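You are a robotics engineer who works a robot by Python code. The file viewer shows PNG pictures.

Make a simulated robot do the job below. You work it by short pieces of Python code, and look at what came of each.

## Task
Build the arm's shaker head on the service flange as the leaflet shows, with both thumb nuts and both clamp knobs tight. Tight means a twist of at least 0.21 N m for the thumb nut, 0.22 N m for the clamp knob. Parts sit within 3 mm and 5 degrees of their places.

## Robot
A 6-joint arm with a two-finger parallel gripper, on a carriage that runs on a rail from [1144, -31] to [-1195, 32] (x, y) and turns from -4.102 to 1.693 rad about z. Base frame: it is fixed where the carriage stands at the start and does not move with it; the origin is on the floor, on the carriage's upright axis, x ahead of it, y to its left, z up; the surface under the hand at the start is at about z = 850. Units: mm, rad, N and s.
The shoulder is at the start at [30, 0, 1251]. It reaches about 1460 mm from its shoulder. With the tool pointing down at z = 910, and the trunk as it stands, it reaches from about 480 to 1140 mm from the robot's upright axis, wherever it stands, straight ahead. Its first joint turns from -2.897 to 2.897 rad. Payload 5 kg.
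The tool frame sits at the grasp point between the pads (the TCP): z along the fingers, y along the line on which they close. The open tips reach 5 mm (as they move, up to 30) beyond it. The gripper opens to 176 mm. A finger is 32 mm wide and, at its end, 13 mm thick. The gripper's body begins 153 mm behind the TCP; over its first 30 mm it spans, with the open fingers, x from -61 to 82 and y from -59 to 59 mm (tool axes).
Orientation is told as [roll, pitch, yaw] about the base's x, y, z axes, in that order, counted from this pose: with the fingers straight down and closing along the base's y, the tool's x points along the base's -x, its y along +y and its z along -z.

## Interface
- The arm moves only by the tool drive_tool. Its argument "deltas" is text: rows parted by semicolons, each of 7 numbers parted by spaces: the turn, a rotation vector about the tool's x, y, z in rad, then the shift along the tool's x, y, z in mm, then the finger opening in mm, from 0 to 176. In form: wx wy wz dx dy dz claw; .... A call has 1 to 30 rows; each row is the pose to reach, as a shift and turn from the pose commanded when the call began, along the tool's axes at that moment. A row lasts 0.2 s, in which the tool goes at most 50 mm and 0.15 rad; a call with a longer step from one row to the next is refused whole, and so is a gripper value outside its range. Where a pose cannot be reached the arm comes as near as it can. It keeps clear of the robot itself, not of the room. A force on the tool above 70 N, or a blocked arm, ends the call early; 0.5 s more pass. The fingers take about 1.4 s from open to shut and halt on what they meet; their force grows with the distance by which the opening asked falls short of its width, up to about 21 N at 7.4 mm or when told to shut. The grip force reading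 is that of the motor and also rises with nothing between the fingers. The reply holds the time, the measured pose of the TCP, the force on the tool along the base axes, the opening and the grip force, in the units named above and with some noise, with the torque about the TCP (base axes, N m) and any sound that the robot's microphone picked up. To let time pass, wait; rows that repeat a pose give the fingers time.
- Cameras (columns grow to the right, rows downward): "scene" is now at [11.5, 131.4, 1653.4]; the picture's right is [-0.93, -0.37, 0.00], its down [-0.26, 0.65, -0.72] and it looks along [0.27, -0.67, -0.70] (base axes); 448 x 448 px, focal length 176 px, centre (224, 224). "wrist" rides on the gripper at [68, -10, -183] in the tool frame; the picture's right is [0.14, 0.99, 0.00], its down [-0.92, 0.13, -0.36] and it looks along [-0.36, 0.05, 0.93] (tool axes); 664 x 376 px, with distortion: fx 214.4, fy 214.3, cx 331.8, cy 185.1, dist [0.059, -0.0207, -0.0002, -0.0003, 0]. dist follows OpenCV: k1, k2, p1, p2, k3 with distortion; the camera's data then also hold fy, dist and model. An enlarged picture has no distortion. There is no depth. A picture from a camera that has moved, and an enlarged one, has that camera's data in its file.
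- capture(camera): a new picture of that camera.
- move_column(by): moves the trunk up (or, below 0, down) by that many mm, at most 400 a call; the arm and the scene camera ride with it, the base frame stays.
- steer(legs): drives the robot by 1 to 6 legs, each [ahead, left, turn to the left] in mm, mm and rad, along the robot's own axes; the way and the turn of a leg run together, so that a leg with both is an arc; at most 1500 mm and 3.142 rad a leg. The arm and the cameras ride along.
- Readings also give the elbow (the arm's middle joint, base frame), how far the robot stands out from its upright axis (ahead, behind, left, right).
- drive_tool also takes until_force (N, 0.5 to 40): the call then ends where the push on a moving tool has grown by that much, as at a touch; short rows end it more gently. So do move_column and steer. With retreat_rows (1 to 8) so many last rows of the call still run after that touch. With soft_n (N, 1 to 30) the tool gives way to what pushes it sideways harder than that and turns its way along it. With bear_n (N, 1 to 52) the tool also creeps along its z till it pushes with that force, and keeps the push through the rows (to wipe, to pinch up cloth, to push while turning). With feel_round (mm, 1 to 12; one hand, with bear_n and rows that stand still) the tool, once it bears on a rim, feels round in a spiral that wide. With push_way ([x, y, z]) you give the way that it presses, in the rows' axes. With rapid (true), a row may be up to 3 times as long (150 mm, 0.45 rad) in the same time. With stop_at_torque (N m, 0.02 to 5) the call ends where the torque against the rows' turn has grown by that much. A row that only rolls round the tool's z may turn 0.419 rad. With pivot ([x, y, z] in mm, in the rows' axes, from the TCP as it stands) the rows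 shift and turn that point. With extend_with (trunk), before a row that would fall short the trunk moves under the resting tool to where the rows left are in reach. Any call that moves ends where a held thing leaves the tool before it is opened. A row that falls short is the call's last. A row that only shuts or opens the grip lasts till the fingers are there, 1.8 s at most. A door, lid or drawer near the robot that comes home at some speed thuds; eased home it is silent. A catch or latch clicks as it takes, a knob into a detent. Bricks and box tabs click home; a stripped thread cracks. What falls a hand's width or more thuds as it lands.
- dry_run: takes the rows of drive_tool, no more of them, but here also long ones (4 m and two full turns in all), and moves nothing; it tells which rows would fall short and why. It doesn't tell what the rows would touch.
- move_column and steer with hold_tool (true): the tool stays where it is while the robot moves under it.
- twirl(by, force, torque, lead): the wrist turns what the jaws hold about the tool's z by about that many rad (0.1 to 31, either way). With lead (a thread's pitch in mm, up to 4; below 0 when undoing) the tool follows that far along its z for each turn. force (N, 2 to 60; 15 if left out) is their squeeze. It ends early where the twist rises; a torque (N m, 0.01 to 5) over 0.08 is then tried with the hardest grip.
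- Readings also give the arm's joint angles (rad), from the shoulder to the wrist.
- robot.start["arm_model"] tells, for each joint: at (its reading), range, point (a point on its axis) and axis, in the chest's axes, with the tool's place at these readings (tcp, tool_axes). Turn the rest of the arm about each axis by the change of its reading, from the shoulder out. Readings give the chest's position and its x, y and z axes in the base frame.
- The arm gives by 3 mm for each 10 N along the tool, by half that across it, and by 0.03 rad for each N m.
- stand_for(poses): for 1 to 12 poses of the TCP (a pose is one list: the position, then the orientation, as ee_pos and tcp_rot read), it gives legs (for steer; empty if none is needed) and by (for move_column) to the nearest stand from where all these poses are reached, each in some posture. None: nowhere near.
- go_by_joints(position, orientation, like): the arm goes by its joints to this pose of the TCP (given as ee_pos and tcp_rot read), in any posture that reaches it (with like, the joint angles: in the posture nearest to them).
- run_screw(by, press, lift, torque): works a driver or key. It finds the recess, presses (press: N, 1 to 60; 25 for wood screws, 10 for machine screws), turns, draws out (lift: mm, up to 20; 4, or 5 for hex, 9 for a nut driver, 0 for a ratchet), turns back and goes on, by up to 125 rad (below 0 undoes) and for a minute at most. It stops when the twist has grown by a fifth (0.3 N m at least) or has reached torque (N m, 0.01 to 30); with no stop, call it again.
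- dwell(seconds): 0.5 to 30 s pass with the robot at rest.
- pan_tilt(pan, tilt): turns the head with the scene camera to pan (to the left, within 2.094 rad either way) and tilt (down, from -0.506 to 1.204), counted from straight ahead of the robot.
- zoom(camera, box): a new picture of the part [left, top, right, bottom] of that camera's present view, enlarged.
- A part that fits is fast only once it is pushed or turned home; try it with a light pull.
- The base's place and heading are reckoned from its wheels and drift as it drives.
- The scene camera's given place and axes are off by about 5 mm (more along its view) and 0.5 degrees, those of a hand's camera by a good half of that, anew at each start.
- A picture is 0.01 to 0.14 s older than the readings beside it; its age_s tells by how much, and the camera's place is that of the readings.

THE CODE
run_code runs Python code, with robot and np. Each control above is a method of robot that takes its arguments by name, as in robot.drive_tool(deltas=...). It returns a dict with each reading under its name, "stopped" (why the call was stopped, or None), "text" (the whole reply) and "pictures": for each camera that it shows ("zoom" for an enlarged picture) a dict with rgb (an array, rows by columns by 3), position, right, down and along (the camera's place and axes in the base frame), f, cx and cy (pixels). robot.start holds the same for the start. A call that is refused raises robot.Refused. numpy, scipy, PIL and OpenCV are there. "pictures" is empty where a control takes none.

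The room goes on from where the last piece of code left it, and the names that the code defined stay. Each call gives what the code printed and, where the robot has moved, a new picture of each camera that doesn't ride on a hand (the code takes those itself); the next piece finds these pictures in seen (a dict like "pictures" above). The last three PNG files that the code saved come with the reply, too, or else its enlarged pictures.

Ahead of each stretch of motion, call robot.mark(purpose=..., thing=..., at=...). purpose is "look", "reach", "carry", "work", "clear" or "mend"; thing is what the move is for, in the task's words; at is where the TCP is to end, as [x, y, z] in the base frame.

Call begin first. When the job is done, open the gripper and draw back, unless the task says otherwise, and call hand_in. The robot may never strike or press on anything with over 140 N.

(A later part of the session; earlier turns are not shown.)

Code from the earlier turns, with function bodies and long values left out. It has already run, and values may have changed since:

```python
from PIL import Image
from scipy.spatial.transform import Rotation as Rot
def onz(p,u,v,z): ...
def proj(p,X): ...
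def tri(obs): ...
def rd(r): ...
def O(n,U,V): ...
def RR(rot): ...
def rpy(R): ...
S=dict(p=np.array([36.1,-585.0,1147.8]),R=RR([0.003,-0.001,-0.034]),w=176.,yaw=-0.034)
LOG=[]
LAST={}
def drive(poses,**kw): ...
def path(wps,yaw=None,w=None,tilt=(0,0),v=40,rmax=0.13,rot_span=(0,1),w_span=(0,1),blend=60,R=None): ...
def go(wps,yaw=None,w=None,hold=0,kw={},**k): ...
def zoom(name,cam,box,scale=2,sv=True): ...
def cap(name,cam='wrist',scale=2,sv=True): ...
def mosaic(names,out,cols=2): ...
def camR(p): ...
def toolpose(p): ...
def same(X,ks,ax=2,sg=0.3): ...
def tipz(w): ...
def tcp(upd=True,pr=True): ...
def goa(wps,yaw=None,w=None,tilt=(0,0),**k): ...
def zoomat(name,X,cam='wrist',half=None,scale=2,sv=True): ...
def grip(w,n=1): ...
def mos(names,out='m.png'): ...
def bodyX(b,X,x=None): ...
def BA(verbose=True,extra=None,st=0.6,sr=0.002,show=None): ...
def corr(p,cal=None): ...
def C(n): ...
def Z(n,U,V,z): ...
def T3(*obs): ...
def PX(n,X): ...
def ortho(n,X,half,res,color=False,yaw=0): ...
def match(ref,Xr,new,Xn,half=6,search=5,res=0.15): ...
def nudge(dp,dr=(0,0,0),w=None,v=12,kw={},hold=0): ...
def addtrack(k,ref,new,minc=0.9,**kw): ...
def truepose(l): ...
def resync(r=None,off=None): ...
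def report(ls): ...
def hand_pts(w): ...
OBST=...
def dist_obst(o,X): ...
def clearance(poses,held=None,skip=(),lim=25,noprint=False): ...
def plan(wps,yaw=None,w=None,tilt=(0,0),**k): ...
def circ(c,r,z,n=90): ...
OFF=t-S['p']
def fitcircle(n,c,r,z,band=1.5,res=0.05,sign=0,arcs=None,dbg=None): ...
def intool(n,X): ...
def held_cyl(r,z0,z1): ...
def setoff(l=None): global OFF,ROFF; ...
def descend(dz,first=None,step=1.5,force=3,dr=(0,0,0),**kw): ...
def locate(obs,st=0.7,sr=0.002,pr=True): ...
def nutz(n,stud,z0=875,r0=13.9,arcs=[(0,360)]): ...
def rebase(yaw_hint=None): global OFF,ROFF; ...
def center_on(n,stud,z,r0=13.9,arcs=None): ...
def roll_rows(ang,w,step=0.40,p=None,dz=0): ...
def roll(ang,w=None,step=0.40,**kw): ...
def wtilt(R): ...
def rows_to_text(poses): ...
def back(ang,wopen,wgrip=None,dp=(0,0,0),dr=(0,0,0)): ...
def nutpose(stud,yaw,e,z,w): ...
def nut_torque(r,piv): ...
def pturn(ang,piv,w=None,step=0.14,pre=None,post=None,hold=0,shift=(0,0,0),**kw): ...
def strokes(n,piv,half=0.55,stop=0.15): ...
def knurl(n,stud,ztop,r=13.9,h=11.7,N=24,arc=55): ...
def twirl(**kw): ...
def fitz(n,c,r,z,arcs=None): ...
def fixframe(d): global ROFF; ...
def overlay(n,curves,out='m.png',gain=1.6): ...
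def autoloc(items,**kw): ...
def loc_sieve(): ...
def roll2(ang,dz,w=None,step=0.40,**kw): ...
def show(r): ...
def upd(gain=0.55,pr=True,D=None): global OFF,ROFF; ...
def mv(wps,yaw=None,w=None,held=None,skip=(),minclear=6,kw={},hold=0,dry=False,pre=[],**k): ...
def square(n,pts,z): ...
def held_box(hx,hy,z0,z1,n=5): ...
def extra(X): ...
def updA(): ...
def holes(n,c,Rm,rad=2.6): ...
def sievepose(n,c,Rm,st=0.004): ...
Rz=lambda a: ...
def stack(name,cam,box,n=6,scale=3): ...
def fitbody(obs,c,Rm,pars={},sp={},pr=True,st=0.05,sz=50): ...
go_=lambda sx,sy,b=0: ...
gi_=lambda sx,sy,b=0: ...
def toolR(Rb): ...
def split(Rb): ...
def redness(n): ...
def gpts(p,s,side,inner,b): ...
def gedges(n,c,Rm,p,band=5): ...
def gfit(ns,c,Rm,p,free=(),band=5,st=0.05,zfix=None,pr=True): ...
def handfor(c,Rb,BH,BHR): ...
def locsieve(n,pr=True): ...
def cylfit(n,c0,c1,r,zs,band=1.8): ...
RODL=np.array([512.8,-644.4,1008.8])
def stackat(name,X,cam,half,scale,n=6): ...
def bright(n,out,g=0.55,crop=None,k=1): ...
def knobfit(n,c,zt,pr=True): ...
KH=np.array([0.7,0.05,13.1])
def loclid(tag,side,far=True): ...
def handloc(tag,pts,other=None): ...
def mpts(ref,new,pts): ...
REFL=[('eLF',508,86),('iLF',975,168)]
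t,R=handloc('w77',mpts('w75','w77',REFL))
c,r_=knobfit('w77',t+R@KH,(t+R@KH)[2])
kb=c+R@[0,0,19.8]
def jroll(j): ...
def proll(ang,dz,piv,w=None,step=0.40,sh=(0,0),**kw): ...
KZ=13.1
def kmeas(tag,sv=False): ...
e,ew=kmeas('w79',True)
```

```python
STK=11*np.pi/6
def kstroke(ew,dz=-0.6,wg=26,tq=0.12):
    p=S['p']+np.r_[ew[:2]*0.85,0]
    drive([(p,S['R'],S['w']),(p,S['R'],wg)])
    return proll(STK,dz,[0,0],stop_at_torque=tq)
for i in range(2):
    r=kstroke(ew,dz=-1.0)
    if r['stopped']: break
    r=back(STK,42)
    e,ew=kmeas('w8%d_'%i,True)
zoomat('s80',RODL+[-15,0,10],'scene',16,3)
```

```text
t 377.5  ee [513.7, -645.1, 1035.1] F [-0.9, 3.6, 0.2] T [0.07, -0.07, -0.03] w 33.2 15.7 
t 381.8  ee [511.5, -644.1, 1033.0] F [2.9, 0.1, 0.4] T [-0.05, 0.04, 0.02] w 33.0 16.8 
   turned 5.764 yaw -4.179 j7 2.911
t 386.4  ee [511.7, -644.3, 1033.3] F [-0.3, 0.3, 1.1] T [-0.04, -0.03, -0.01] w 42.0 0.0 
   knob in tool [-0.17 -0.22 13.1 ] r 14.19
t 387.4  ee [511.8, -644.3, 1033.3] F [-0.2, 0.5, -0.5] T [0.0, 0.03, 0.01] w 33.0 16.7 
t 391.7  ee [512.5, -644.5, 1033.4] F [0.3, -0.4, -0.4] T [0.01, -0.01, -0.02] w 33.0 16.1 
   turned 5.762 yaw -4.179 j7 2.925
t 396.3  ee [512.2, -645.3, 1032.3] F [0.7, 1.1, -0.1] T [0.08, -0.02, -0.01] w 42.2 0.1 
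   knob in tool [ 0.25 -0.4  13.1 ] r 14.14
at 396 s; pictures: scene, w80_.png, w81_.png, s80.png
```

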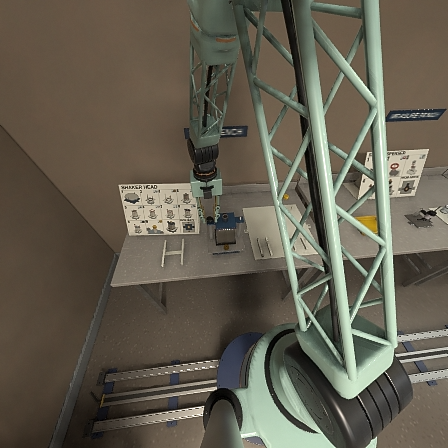

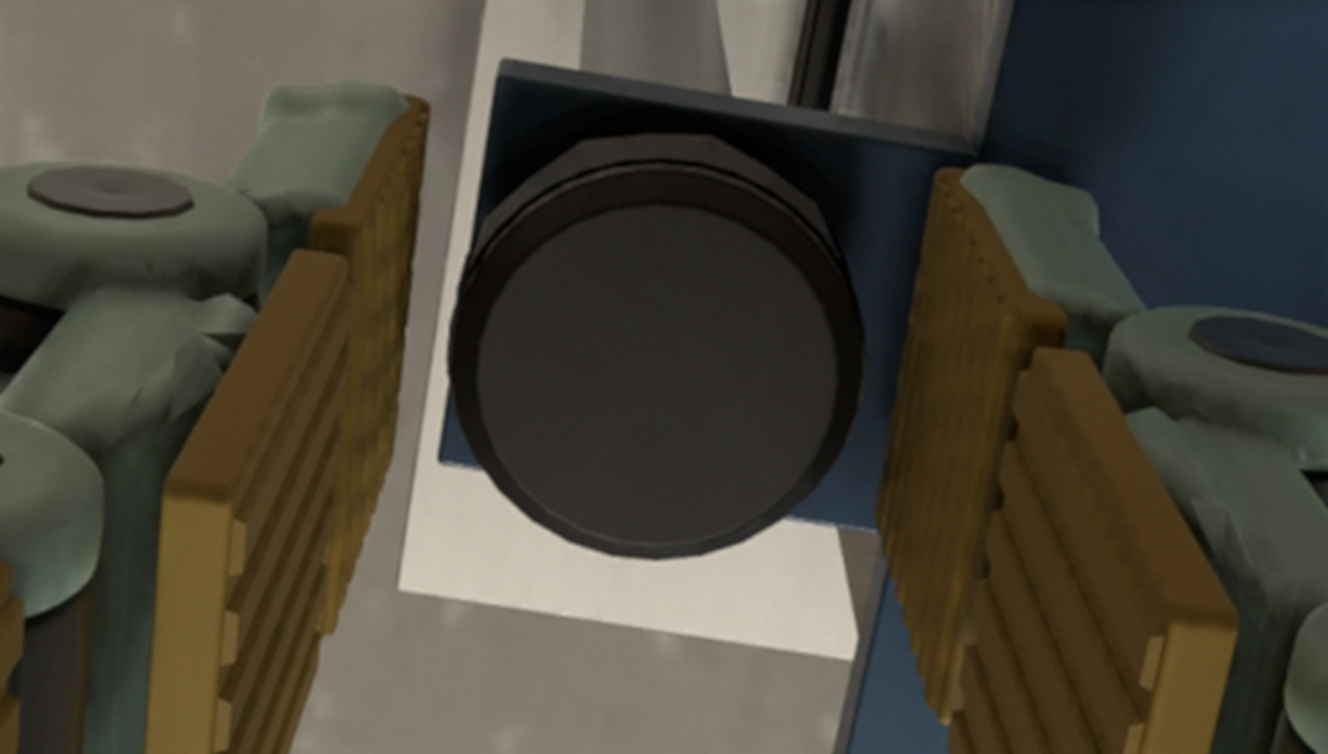

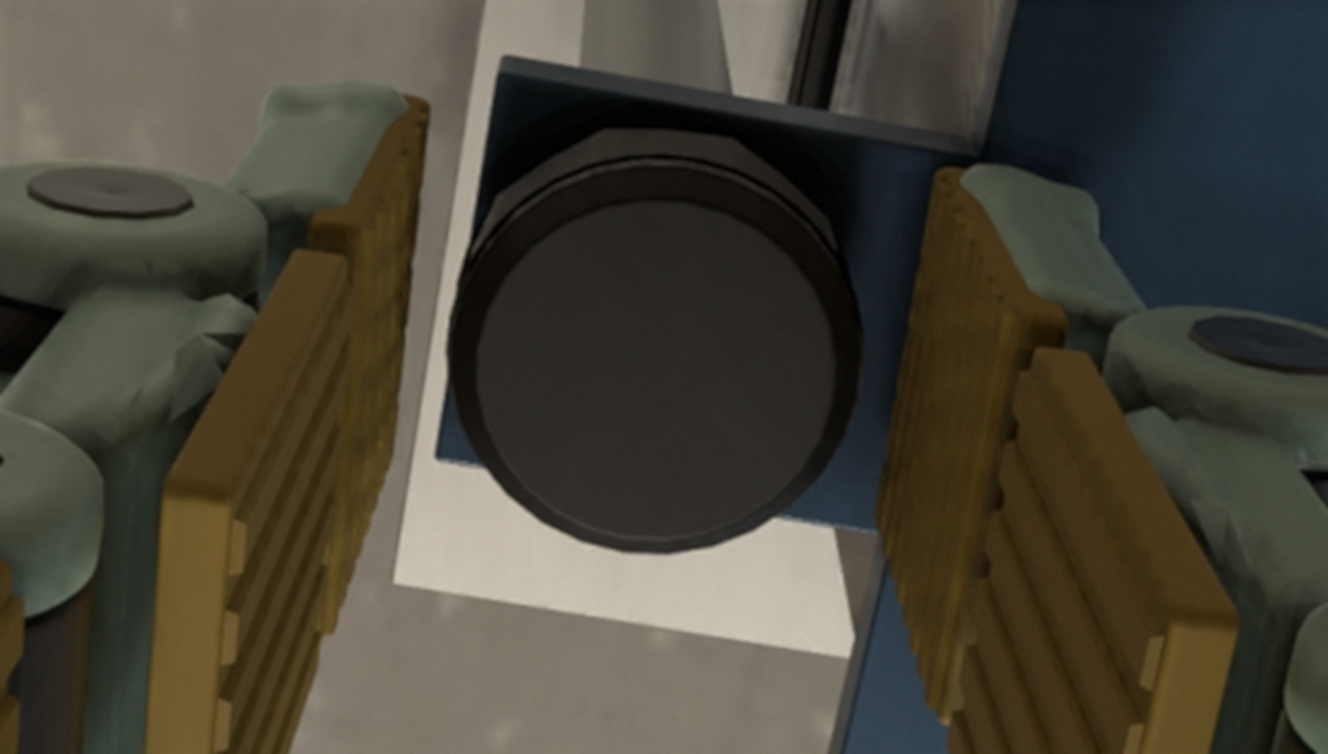

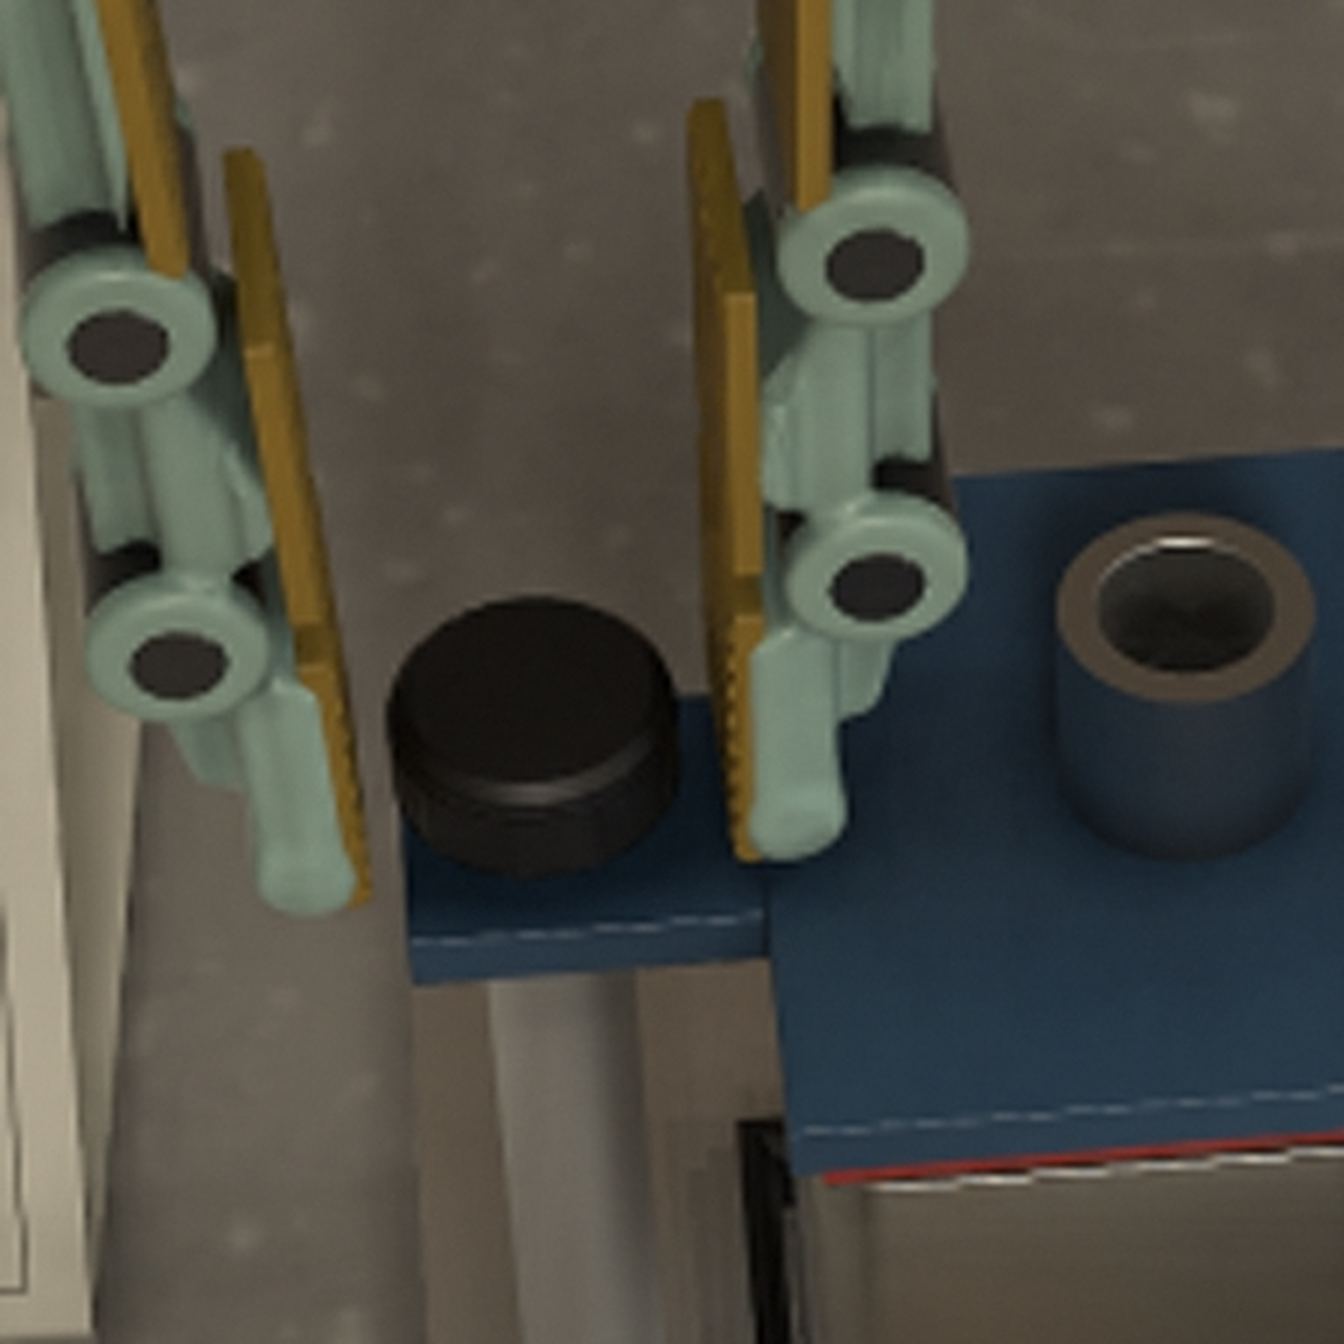

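```python
for i in range(2):
    r=kstroke(ew,dz=-1.0 if i==0 else -0.5)
    if r['stopped']: break
    r=back(STK,42)
    e,ew=kmeas('w8%d_'%(i+2),False)
print(r['text'])
e,ew=kmeas('w84',True)
zoomat('s84',RODL+[-15,0,10],'scene',16,3)
```

```text
t 397.3  ee [512.7, -645.3, 1032.4] F [0.1, 1.2, -0.1] T [-0.01, 0.0, 0.0] w 32.6 16.1 
t 401.5  ee [513.5, -644.2, 1031.5] F [0.1, 0.2, 0.7] T [-0.08, 0.01, -0.05] w 32.6 15.7 
   turned 5.762 yaw -4.179 j7 2.918
t 406.7  ee [513.8, -644.0, 1032.0] F [-0.3, 0.5, -0.3] T [-0.02, 0.02, 0.02] w 42.0 0.1 
   knob in tool [-0.36  0.32 13.1 ] r 14.18
t 407.3  ee [513.6, -644.2, 1031.8] F [-0.7, 0.2, -0.1] T [0.02, -0.01, -0.02] w 33.1 12.7 
t 409.6 stopped in row 8: the torque grew by the amount asked; the c ee [513.4, -644.2, 1031.3] F [0.9, -0.2, 0.6] T [0.04, 0.01, -0.05] w 33.1 15.9 
   turned 2.319 yaw -0.739 j7 -0.525
clock: 409.6
ee_pos: [513.4, -644.2, 1031.3]
tcp_rot: [0.003, 0.005, -0.737]
contact_force: [0.9, -0.2, 0.6]
torque: [0.04, 0.01, -0.05]
gripper_width: 33.1
grasp_force: 15.9
joint angles: [-0.337, 0.581, 0.0, 2.115, 0.0, 0.452, -0.525]
elbow: [439.9, -413.5, 1770.3]
joints allow a turn about the tool's z of: [3.491, -2.443]
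trunk travel left (down, up): [-218.0, 132.0]
robot x, y, heading: [318.4, -11.6, -1.6]
stands out: [702.0, 247.0, 1054.0, 1746.0]
chest position: [321.1, -8.4, 1250.7]
chest axes: [[-0.0291, -0.9996, 0.0], [0.9996, -0.0291, 0.0], [0.0, 0.0, 1.0]]
head pan, tilt: [-0.098, 0.867]
stopped in row 8: the torque grew by the amount asked; the commanded pose is now the measured one
   knob in tool [ 0.38 -0.06 13.1 ] r 14.09
at 410 s; pictures: scene, w84.png, s84.png
```

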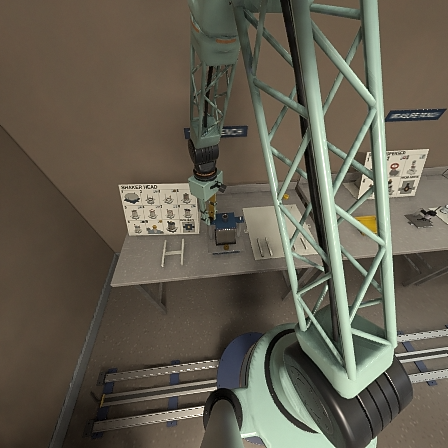

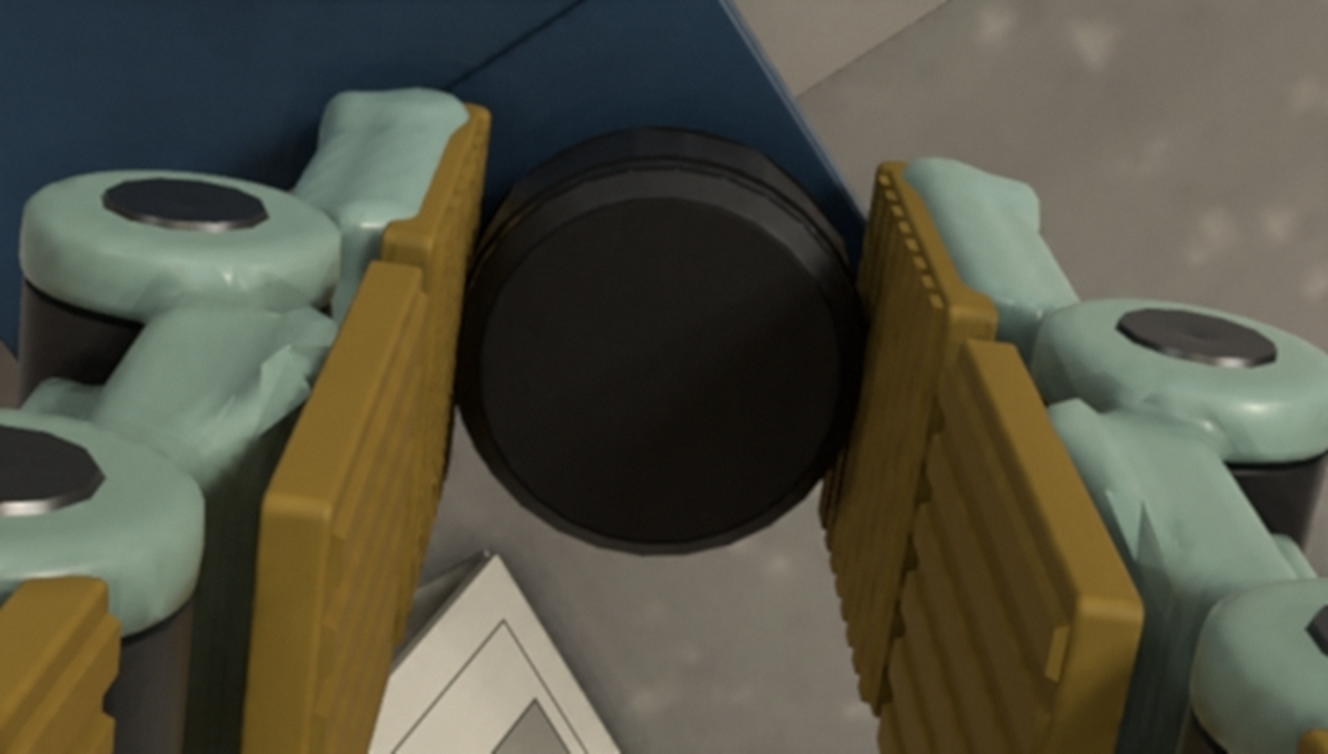

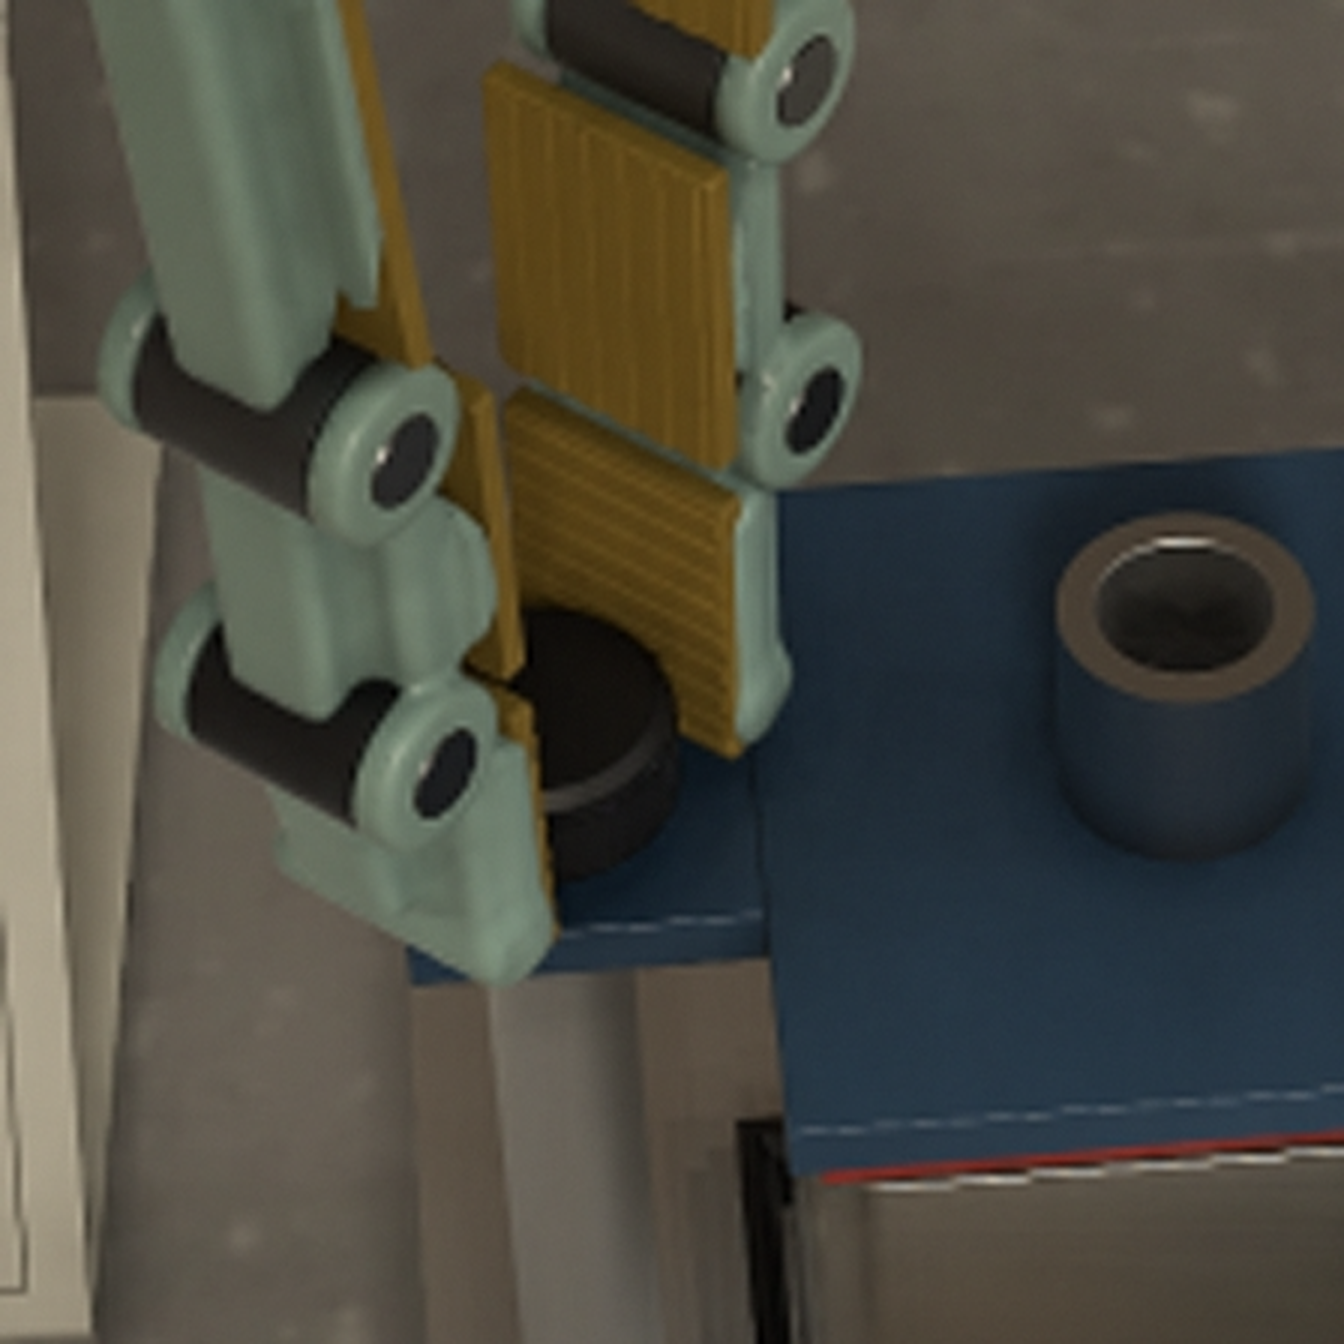

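```python
def tighten(ang,tq,step=0.04,pre=None,piv=(0,0)):
    piv=np.array([piv[0],piv[1],0.]); n=int(np.ceil(ang/step)); w=0
    txt=(['0 0 0 0 0 0 0'] if pre else [])+['0 0 %.5f 0 0 0 0'%(ang*(i+1)/n) for i in range(n)]
    j0=LAST['joint angles']; r=robot.drive_tool(deltas='; '.join(txt),pivot=[float(x) for x in piv],stop_at_torque=tq); done=jroll(r['joint angles'])-jroll(j0)
    a=done if r['stopped'] else ang
    c=S['p']+S['R']@piv; S['R']=S['R']@Rot.from_rotvec([0,0,a]).as_matrix(); S['p']=c-S['R']@piv; S['yaw']-=a; S['w']=w
    LAST.clear(); LAST.update(r); LOG.append(dict(p=S['p'].copy(),R=S['R'].copy(),ee=np.array(r['ee_pos']),rot=np.array(r['tcp_rot']),stopped=r['stopped'],kw={}))
    show(r); print('   turned',round(done,3),'yaw',round(S['yaw'],3),r['stopped'],r.get('sound')); return r
grip(0)
r=tighten(1.1,0.30)
print(r['text'])
e,ew=kmeas('w85',True)
```

```text
t 410.4  ee [513.4, -644.2, 1031.3] F [1.1, 0.1, -0.1] T [0.0, 0.02, 0.02] w 33.1 20.2 mean force: [-0.07, 0.2, -0.03]
t 414.1 stopped in row 7: the torque grew by the amount asked; the c ee [513.4, -644.2, 1031.3] F [0.2, -0.3, 0.6] T [0.02, -0.04, -0.24] w 33.1 20.7 
   turned 0.245 yaw -0.983 stopped in row 7: the torque grew by the amount asked; the commanded pose is now the measured one None
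clock: 414.1
ee_pos: [513.4, -644.2, 1031.3]
tcp_rot: [0.002, 0.003, -0.982]
contact_force: [0.2, -0.3, 0.6]
torque: [0.02, -0.04, -0.24]
gripper_width: 33.1
grasp_force: 20.7
joint angles: [-0.337, 0.581, 0.0, 2.115, 0.003, 0.45, -0.283]
elbow: [439.9, -413.5, 1770.3]
joints allow a turn about the tool's z of: [3.316, -2.618]
trunk travel left (down, up): [-218.0, 132.0]
robot x, y, heading: [318.4, -11.6, -1.6]
stands out: [699.0, 247.0, 1054.0, 1746.0]
chest position: [321.1, -8.4, 1250.7]
chest axes: [[-0.0291, -0.9996, 0.0], [0.9996, -0.0291, 0.0], [0.0, 0.0, 1.0]]
head pan, tilt: [-0.098, 0.867]
stopped in row 7: the torque grew by the amount asked; the commanded pose is now the measured one
   knob in tool [ 0.35 -0.07 13.1 ] r 14.08
at 414 s; pictures: scene, w85.png
```

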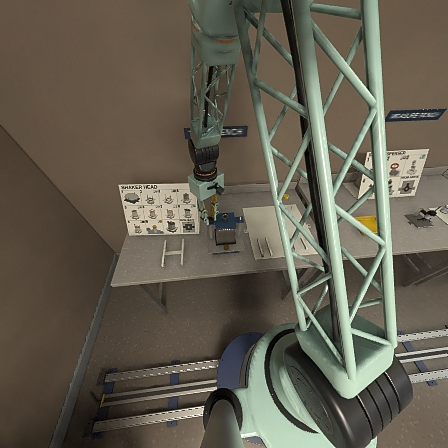

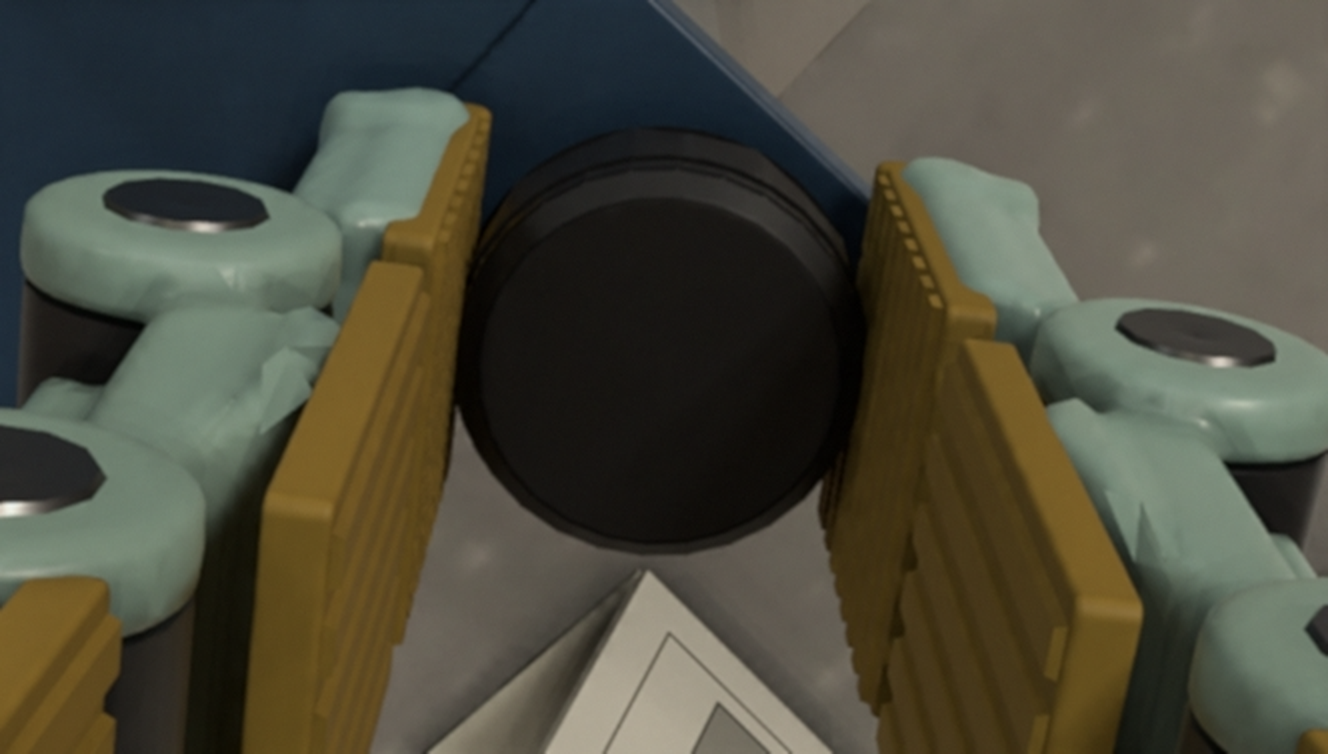

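```python
def meantq(n=10):
    T=[]
    for i in range(n):
        q=robot.capture(camera='scene'); T.append(q.get('torque',[np.nan]*3))
    T=np.array(T,float); print('mean torque',T.mean(0).round(3),'sd',T.std(0).round(3)); return T.mean(0)
meantq(6)
r=tighten(0.08,0.65)
meantq(10)
e,ew=kmeas('w86',True)
```

```text
mean torque [nan nan nan] sd [nan nan nan]
t 414.8  ee [513.4, -644.2, 1031.3] F [0.2, -0.1, -1.3] T [-0.02, -0.02, 0.36] w 33.1 20.3 
   turned 0.056 yaw -1.063 None None
mean torque [nan nan nan] sd [nan nan nan]
   knob in tool [ 0.35 -0.1  13.1 ] r 14.08
at 415 s; pictures: scene, w86.png
```

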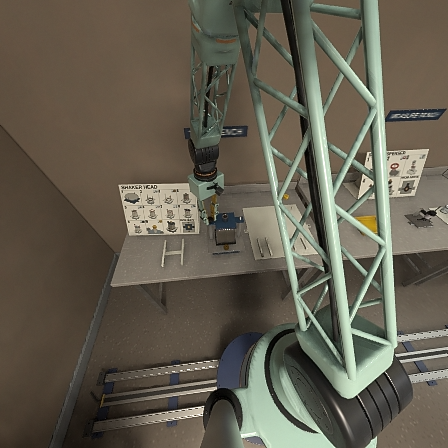

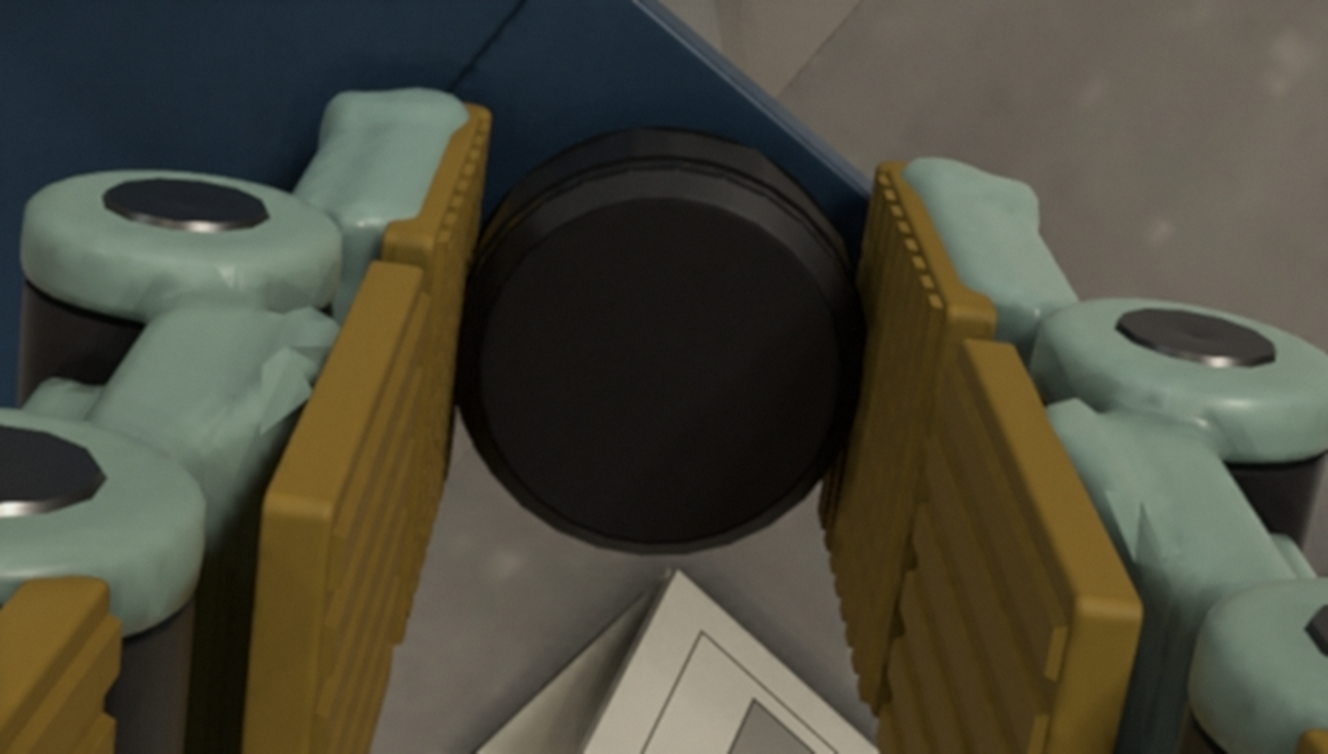

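```python
for i,l in enumerate(LOG):
    if 'torque' in str(l['kw']) and 95<i<len(LOG)-14: print(i,l['kw'],str(l['stopped'])[:90],np.round(l['ee'],1),np.round(l['rot'][2],3))
kB=T3(('w54k',664,588),('s57b',427,290)); cp=T3(('w54k',624,115),('s57b',803,240)); print(kB,cp)
print(fitcircle('w54k',cp[0],17,cp[0][2],band=2))
print('upstand',Z('s57b',0,48,798),Z('s57b',700,5,798),T3(('s53k',1243,352),('s53s',829,291)) if 0 else Z('s53k',1243,352,798))
print(OBST)
```

```text
123 {'stop_at_torque': 0.12} None [ 512.6 -643.7 1033. ] 2.168
(array([  11.314, -974.239,  816.477]), [0.59, 0.59]) (array([ -57.567, -978.975,  816.212]), [0.43, 0.43])
(array([ -57.276, -978.613,  816.212]), 16.97, 0.096, 103)
upstand [   55.517 -1069.104   798.   ] [  -74.644 -1064.47    798.   ] [ -160.952 -1061.976   798.   ]
{'rodR': ('c', 360.8, -640.3, 4, 1009), 'rodL': ('c', 513, -643.8, 4, 1009), 'seat': ('b', 436.9, -642, 54, 54, -0.026, 869.3), 'plate': ('b', 436.9, -642, 98, 94, -0.026, 855.4), 'board': ('b', 92, -708, 197, 203, -0.026, 803.3), 'bench': ('b', 400, -760, 560, 310, -0.026, 798), 'bench2': ('b', -700, -760, 535, 330, -0.026, 852), 'upstand': ('b', 400, -1100, 1500, 35, -0.026, 880), 'leaf1': ('b', 795, -790, 222, 60, -0.087, 880), 'leaf2': ('b', 792, -835, 222, 55, -0.087, 970), 'leaf3': ('b', 790, -875, 222, 45, -0.087, 1065), 'knobB': ('c', 12, -975, 17, 815), 'cap': ('c', -58, -975, 21, 820), 'nut1': ('c', 439.8, -566.2, 14, 872), 'nut2': ('c', 435.7, -718.6, 14, 872), 'tube': ('b', 436.5, -642.4, 48, 48, -0.0265, 980), 'sieve': ('b', 435.4, -642.3, 49, 49, -0.025, 988.6), 'pegA': ('c', 22.2, -850.8, 4, 845), 'spL': ('c', 512.8, -644.4, 9, 988.3), 'pegB': ('c', -48, -849, 4, 845), 'spR': ('c', 360.8, -640.6, 9, 988.3), 'rails': ('b', 20, -571, 55, 50, -0.03, 819), 'lid': ('b',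 436.8, -642.3, 52, 52, -0.025, 996.6), 'ears': ('b', 436.8, -642.3, 93, 18, -0.025, 996.6), 'spout': ('c', 436.8, -642.3, 15, 1024.6)}
at 415 s; pictures: none, as the robot has not moved
```

```python
for i,l in enumerate(LOG[:85]):
    if 'torque' in str(l['kw']): print(i,l['kw'],str(l['stopped'])[:110],np.round(l['ee'],1),np.round(l['rot'][2],3))
KBp=np.array([11.3,-974.2,817.3]); CP=np.array([-57.4,-978.8,816.2])
OBST['knobB']=('c',11.3,-974.2,17,818); OBST['cap']=('c',-57.4,-978.8,20,818); OBST['knobL']=('c',512.8,-644.4,17,1017)
OBST['wall']=('b',400,-1180,1500,100,-0.026,3000)
grip(44); rebase()
t,R=truepose(len(LOG)-1)
robot.mark(purpose='clear',thing='clamp knob',at=[t[0],t[1],1066])
r=mv([[t[0],t[1],1062]],w=46,skip=('knobL','rodL','ears','lid'),v=30)
robot.mark(purpose='reach',thing='second clamp knob',at=[11.3,-974.2,831])
r=mv([[490,-680,1076],[220,-860,1040],[11.3,-974.2,930],[11.3,-974.2,863]],yaw=0.0,w=52,v=46,blend=50,rot_span=(0.1,0.8))
stackat('w87',KBp,'wrist',55,2,n=3); stackat('s87',KBp+[-30,0,0],'scene',16,3,n=3)
zoomat('w87c',CP,'wrist',55)
```

```text
18 {'by': 12.5, 'force': 15, 'torque': 0.32} None [ 439.2 -565.7  903. ] -1.578
20 {'stop_at_torque': 0.12} None [ 438.9 -565.5  902.1] 1.996
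23 {'stop_at_torque': 0.12} None [ 439.4 -565.9  901.6] 2.005
25 {'stop_at_torque': 0.1} stopped in row 3: the torque grew by the amount asked; the commanded pose is now the measured one [ 439.3 -565.6  903.6] 1.117
28 {'stop_at_torque': 0.15} None [ 446.1 -555.6  893.8] -2.147
30 {'stop_at_torque': 0.15} None [ 445.  -557.   893.3] -2.146
32 {'stop_at_torque': 0.15} None [ 446.  -556.3  894.4] -2.149
34 {'stop_at_torque': 0.15} stopped in row 8: the torque grew by the amount asked; the commanded pose is now the measured one [ 443.6 -555.7  895.3] -2.067
36 {'stop_at_torque': 0.32} None [ 443.3 -554.8  895.1] -2.011
39 {'by': 0.4, 'force': 40, 'torque': 0.35} None [ 439.2 -565.   893.2] -1.799
41 {'stop_at_torque': 0.28} stopped in row 8: the torque grew by the amount asked; the commanded pose is now the measured one [ 438.6 -564.3  892.2] -1.721
50 {'stop_at_torque': 0.12} None [ 435.6 -718.1  903.6] 2.056
52 {'stop_at_torque': 0.12} None [ 435.9 -718.3  903. ] 2.053
54 {'stop_at_torque': 0.12} None [ 435.2 -718.6  901.9] 2.056
56 {'stop_at_torque': 0.12} stopped in row 8: the held thing left the tool; the commanded pose is now the measured one [ 435.5 -720.3  903.1] -0.776
59 {'stop_at_torque': 0.15} None [ 426.3 -728.2  893.3] -2.202
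61 {'stop_at_torque': 0.15} None [ 429.6 -726.   894.8] -2.198
63 {'stop_at_torque': 0.15} None [ 427.7 -728.   893.9] -2.205
65 {'stop_at_torque': 0.15} None [ 427.6 -728.1  894.8] -2.202
67 {'stop_at_torque': 0.15} None [ 427.4 -727.6  893.3] -2.203
69 {'stop_at_torque': 0.15} stopped in row 6: the torque grew by the amount asked; the commanded pose is now the measured one [ 434.5 -730.   893.4] -1.599
71 {'stop_at_torque': 0.3} None [ 433.7 -720.   893.5] -1.867
73 {'by': 0.38, 'force': 60, 'torque': 0.35, 'lead': 0.05} None [ 434.3 -721.2  893.3] -1.789
75 {'stop_at_torque': 0.27} stopped in row 6: the torque grew by the amount asked; the commanded pose is now the measured one [ 434.5 -720.8  892.7] -1.686
t 415.7  ee [513.4, -643.7, 1031.1] F [-0.2, -0.4, 0.2] T [0.01, 0.0, 0.01] w 44.1 0.0 mean force: [-0.12, 0.22, -0.11]
rebased [ 513.44 -643.51 1030.02] [ 0.003  0.005 -1.052] -1.052
  rows 2 clear {'tube': (23.9, 0), 'sieve': (15.3, 0), 'spL': (19.8, 0), 'spout': (21.6, 0)}
t 416.6  ee [513.2, -644.5, 1063.5] F [-0.2, -1.0, 0.0] T [0.02, 0.03, 0.01] w 48.2 0.1 
  est [ 513.55 -643.78 1062.44] tilt [-0.    -0.001] yaw -1.0528 meas off [ 0.2  -0.48  0.78]
  rows 18 clear {'knobB': (17.6, 17), 'spout': (22.5, 1), 'knobL': (16.9, 0)}
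t 420.6  ee [9.7, -971.9, 861.8] F [0.4, -0.4, -1.2] T [0.0, 0.01, 0.04] w 51.2 0.1 
  est [   9.78 -972.59  861.87] tilt [0.002 0.001] yaw 0.0015 meas off [-1.68  1.62 -0.89]
at 421 s; pictures: scene, w87.png, s87.png, w87c.png
```

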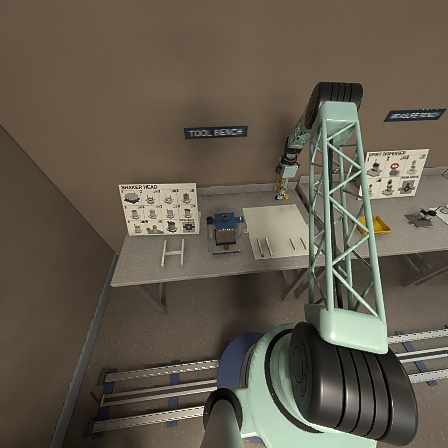

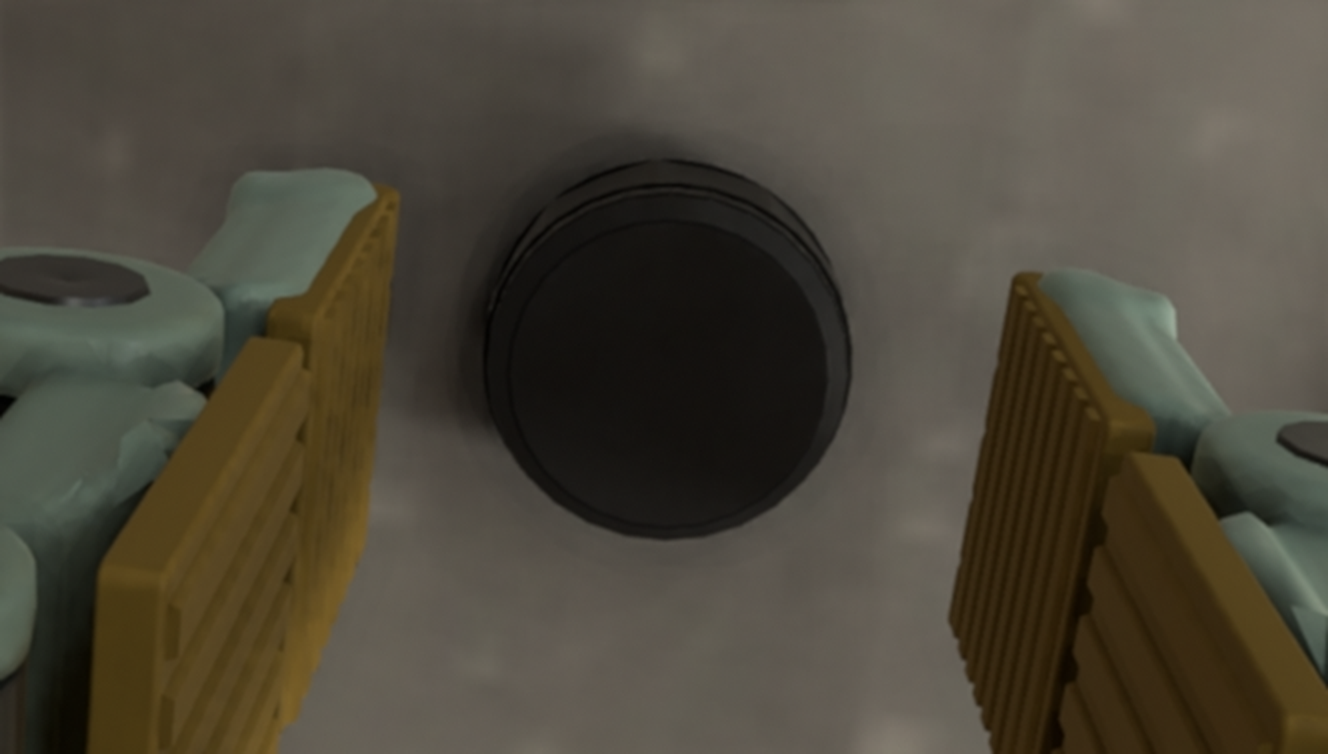

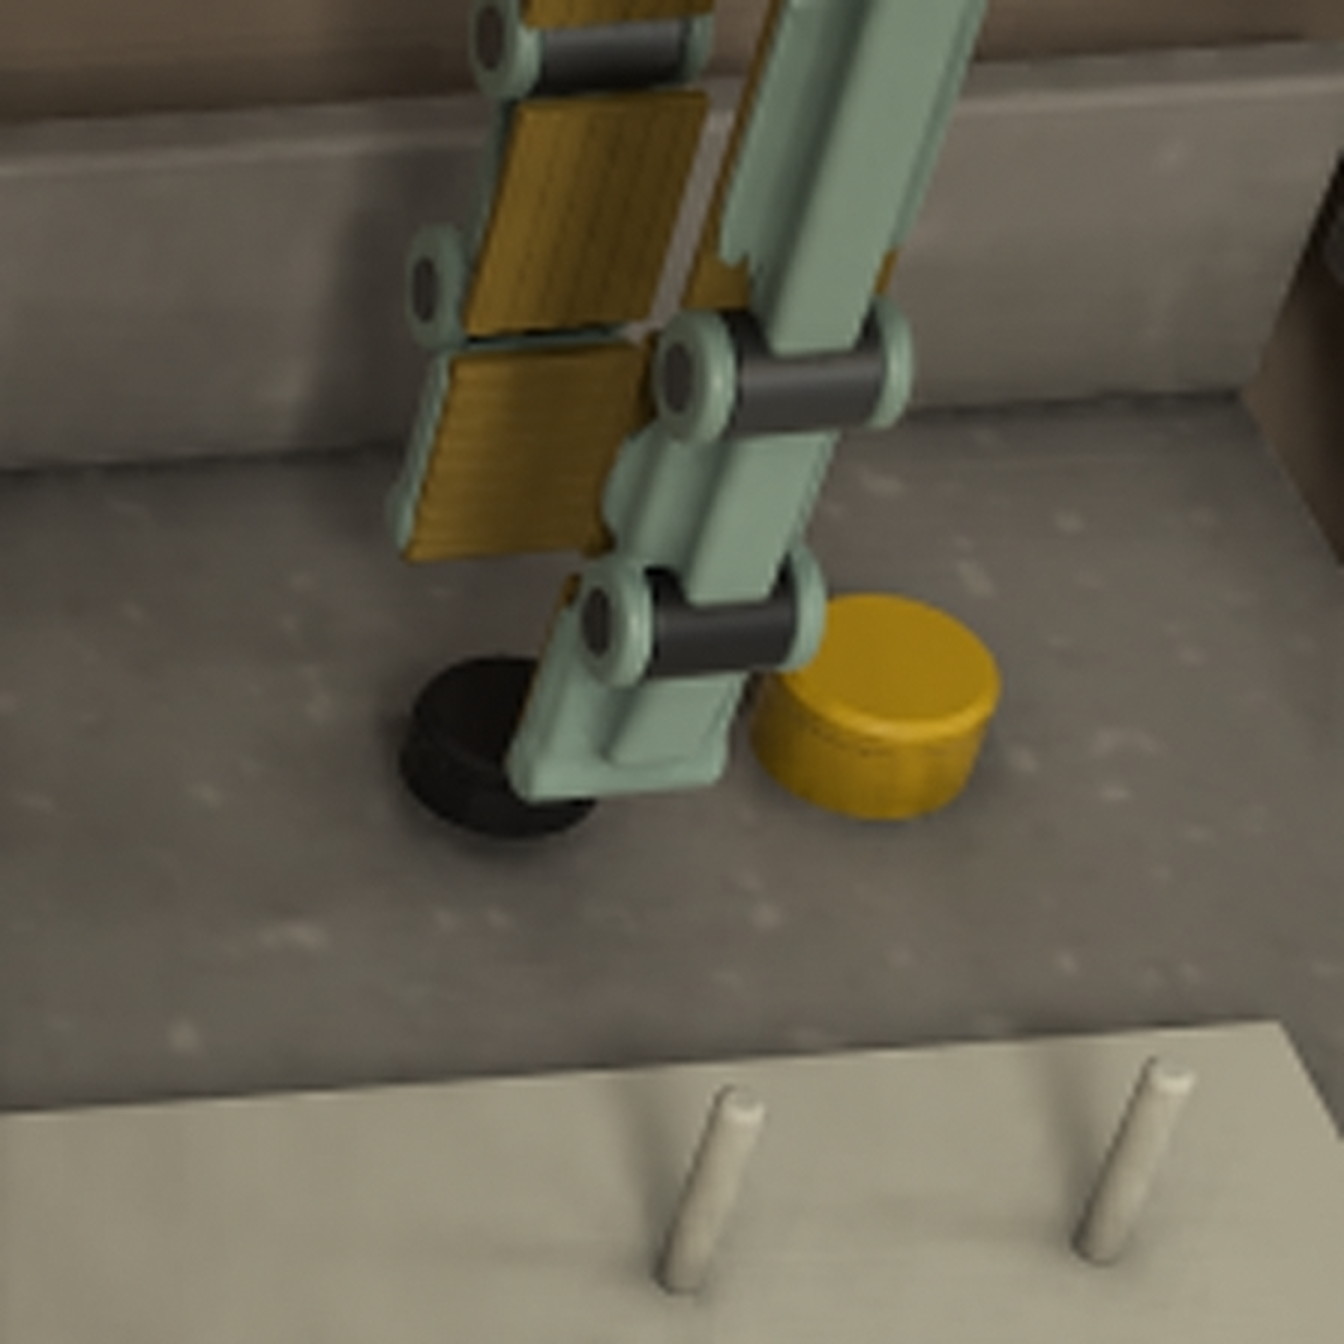

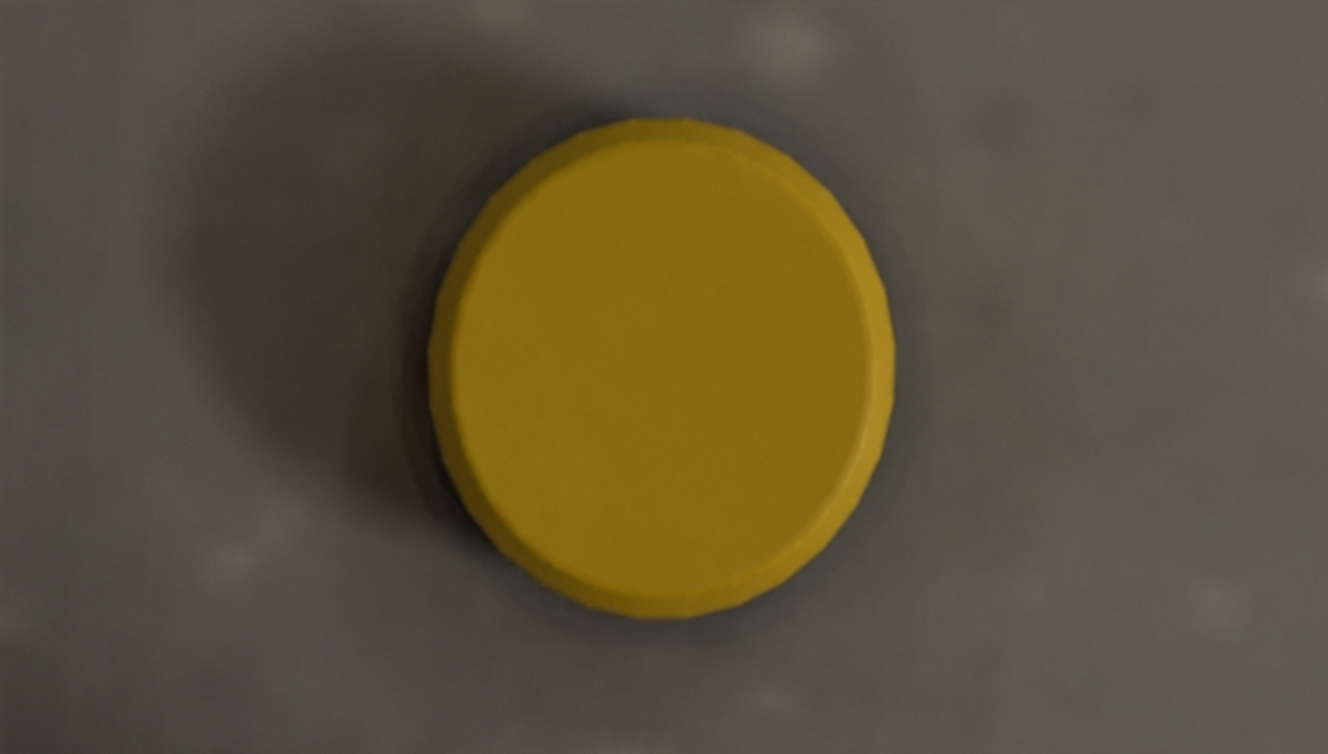

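```python
c,r_=knobfit('w87',KBp,817.3); c,r_=knobfit('w87',c,817.3)
cam=C('w87'); cz=cam['position']; kB=cz+(c-cz)*14.2/r_; print('by size',kB, T3(('w87',*PX('w87',c)[0]),('s57b',427,290)))
cf=fitcircle('w87c',CP,17,816.2,band=1.0); cf2=fitcircle('w87c',CP,19,814.2,band=1.0); print(cf,cf2,T3(('w87c',*PX('w87c',cf[0])[0]),('s57b',803,240)))
overlay('s57b',[circ(cf[0][:2],cf[1],816.2,24),circ(cf[0][:2],cf2[1],797.5,24),circ(c[:2],14.2,817.3,24),circ(c[:2],16.7,804.2,24)],gain=2)
Image.open('m.png').crop((280,130,960,450)).resize((1360,640),Image.BICUBIC).save('m.png')
```

```text
w87 disc [  11.24 -973.61  817.3 ] 14.12 0.024 102 tool [-1.5  -1.1  44.56] | outer [  11.06 -973.6   815.1 ] (16.56, 0.032, 42) [-1.33 -1.08 46.76]
w87 disc [  11.24 -973.61  817.3 ] 14.12 0.029 101 tool [-1.51 -1.1  44.56] | outer [  11.07 -973.63  815.1 ] (16.56, 0.026, 42) [-1.33 -1.12 46.76]
by size [  11.605 -973.562  816.071] (array([  11.671, -973.862,  817.05 ]), [0.43, 0.43])
(array([ -57.172, -978.621,  816.2  ]), 17.06, 0.057, 118) (array([ -57.138, -978.549,  814.2  ]), 19.03, 0.049, 120) (array([ -57.054, -978.697,  816.732]), [0.13, 0.13])
at 421 s; pictures: m.png
```

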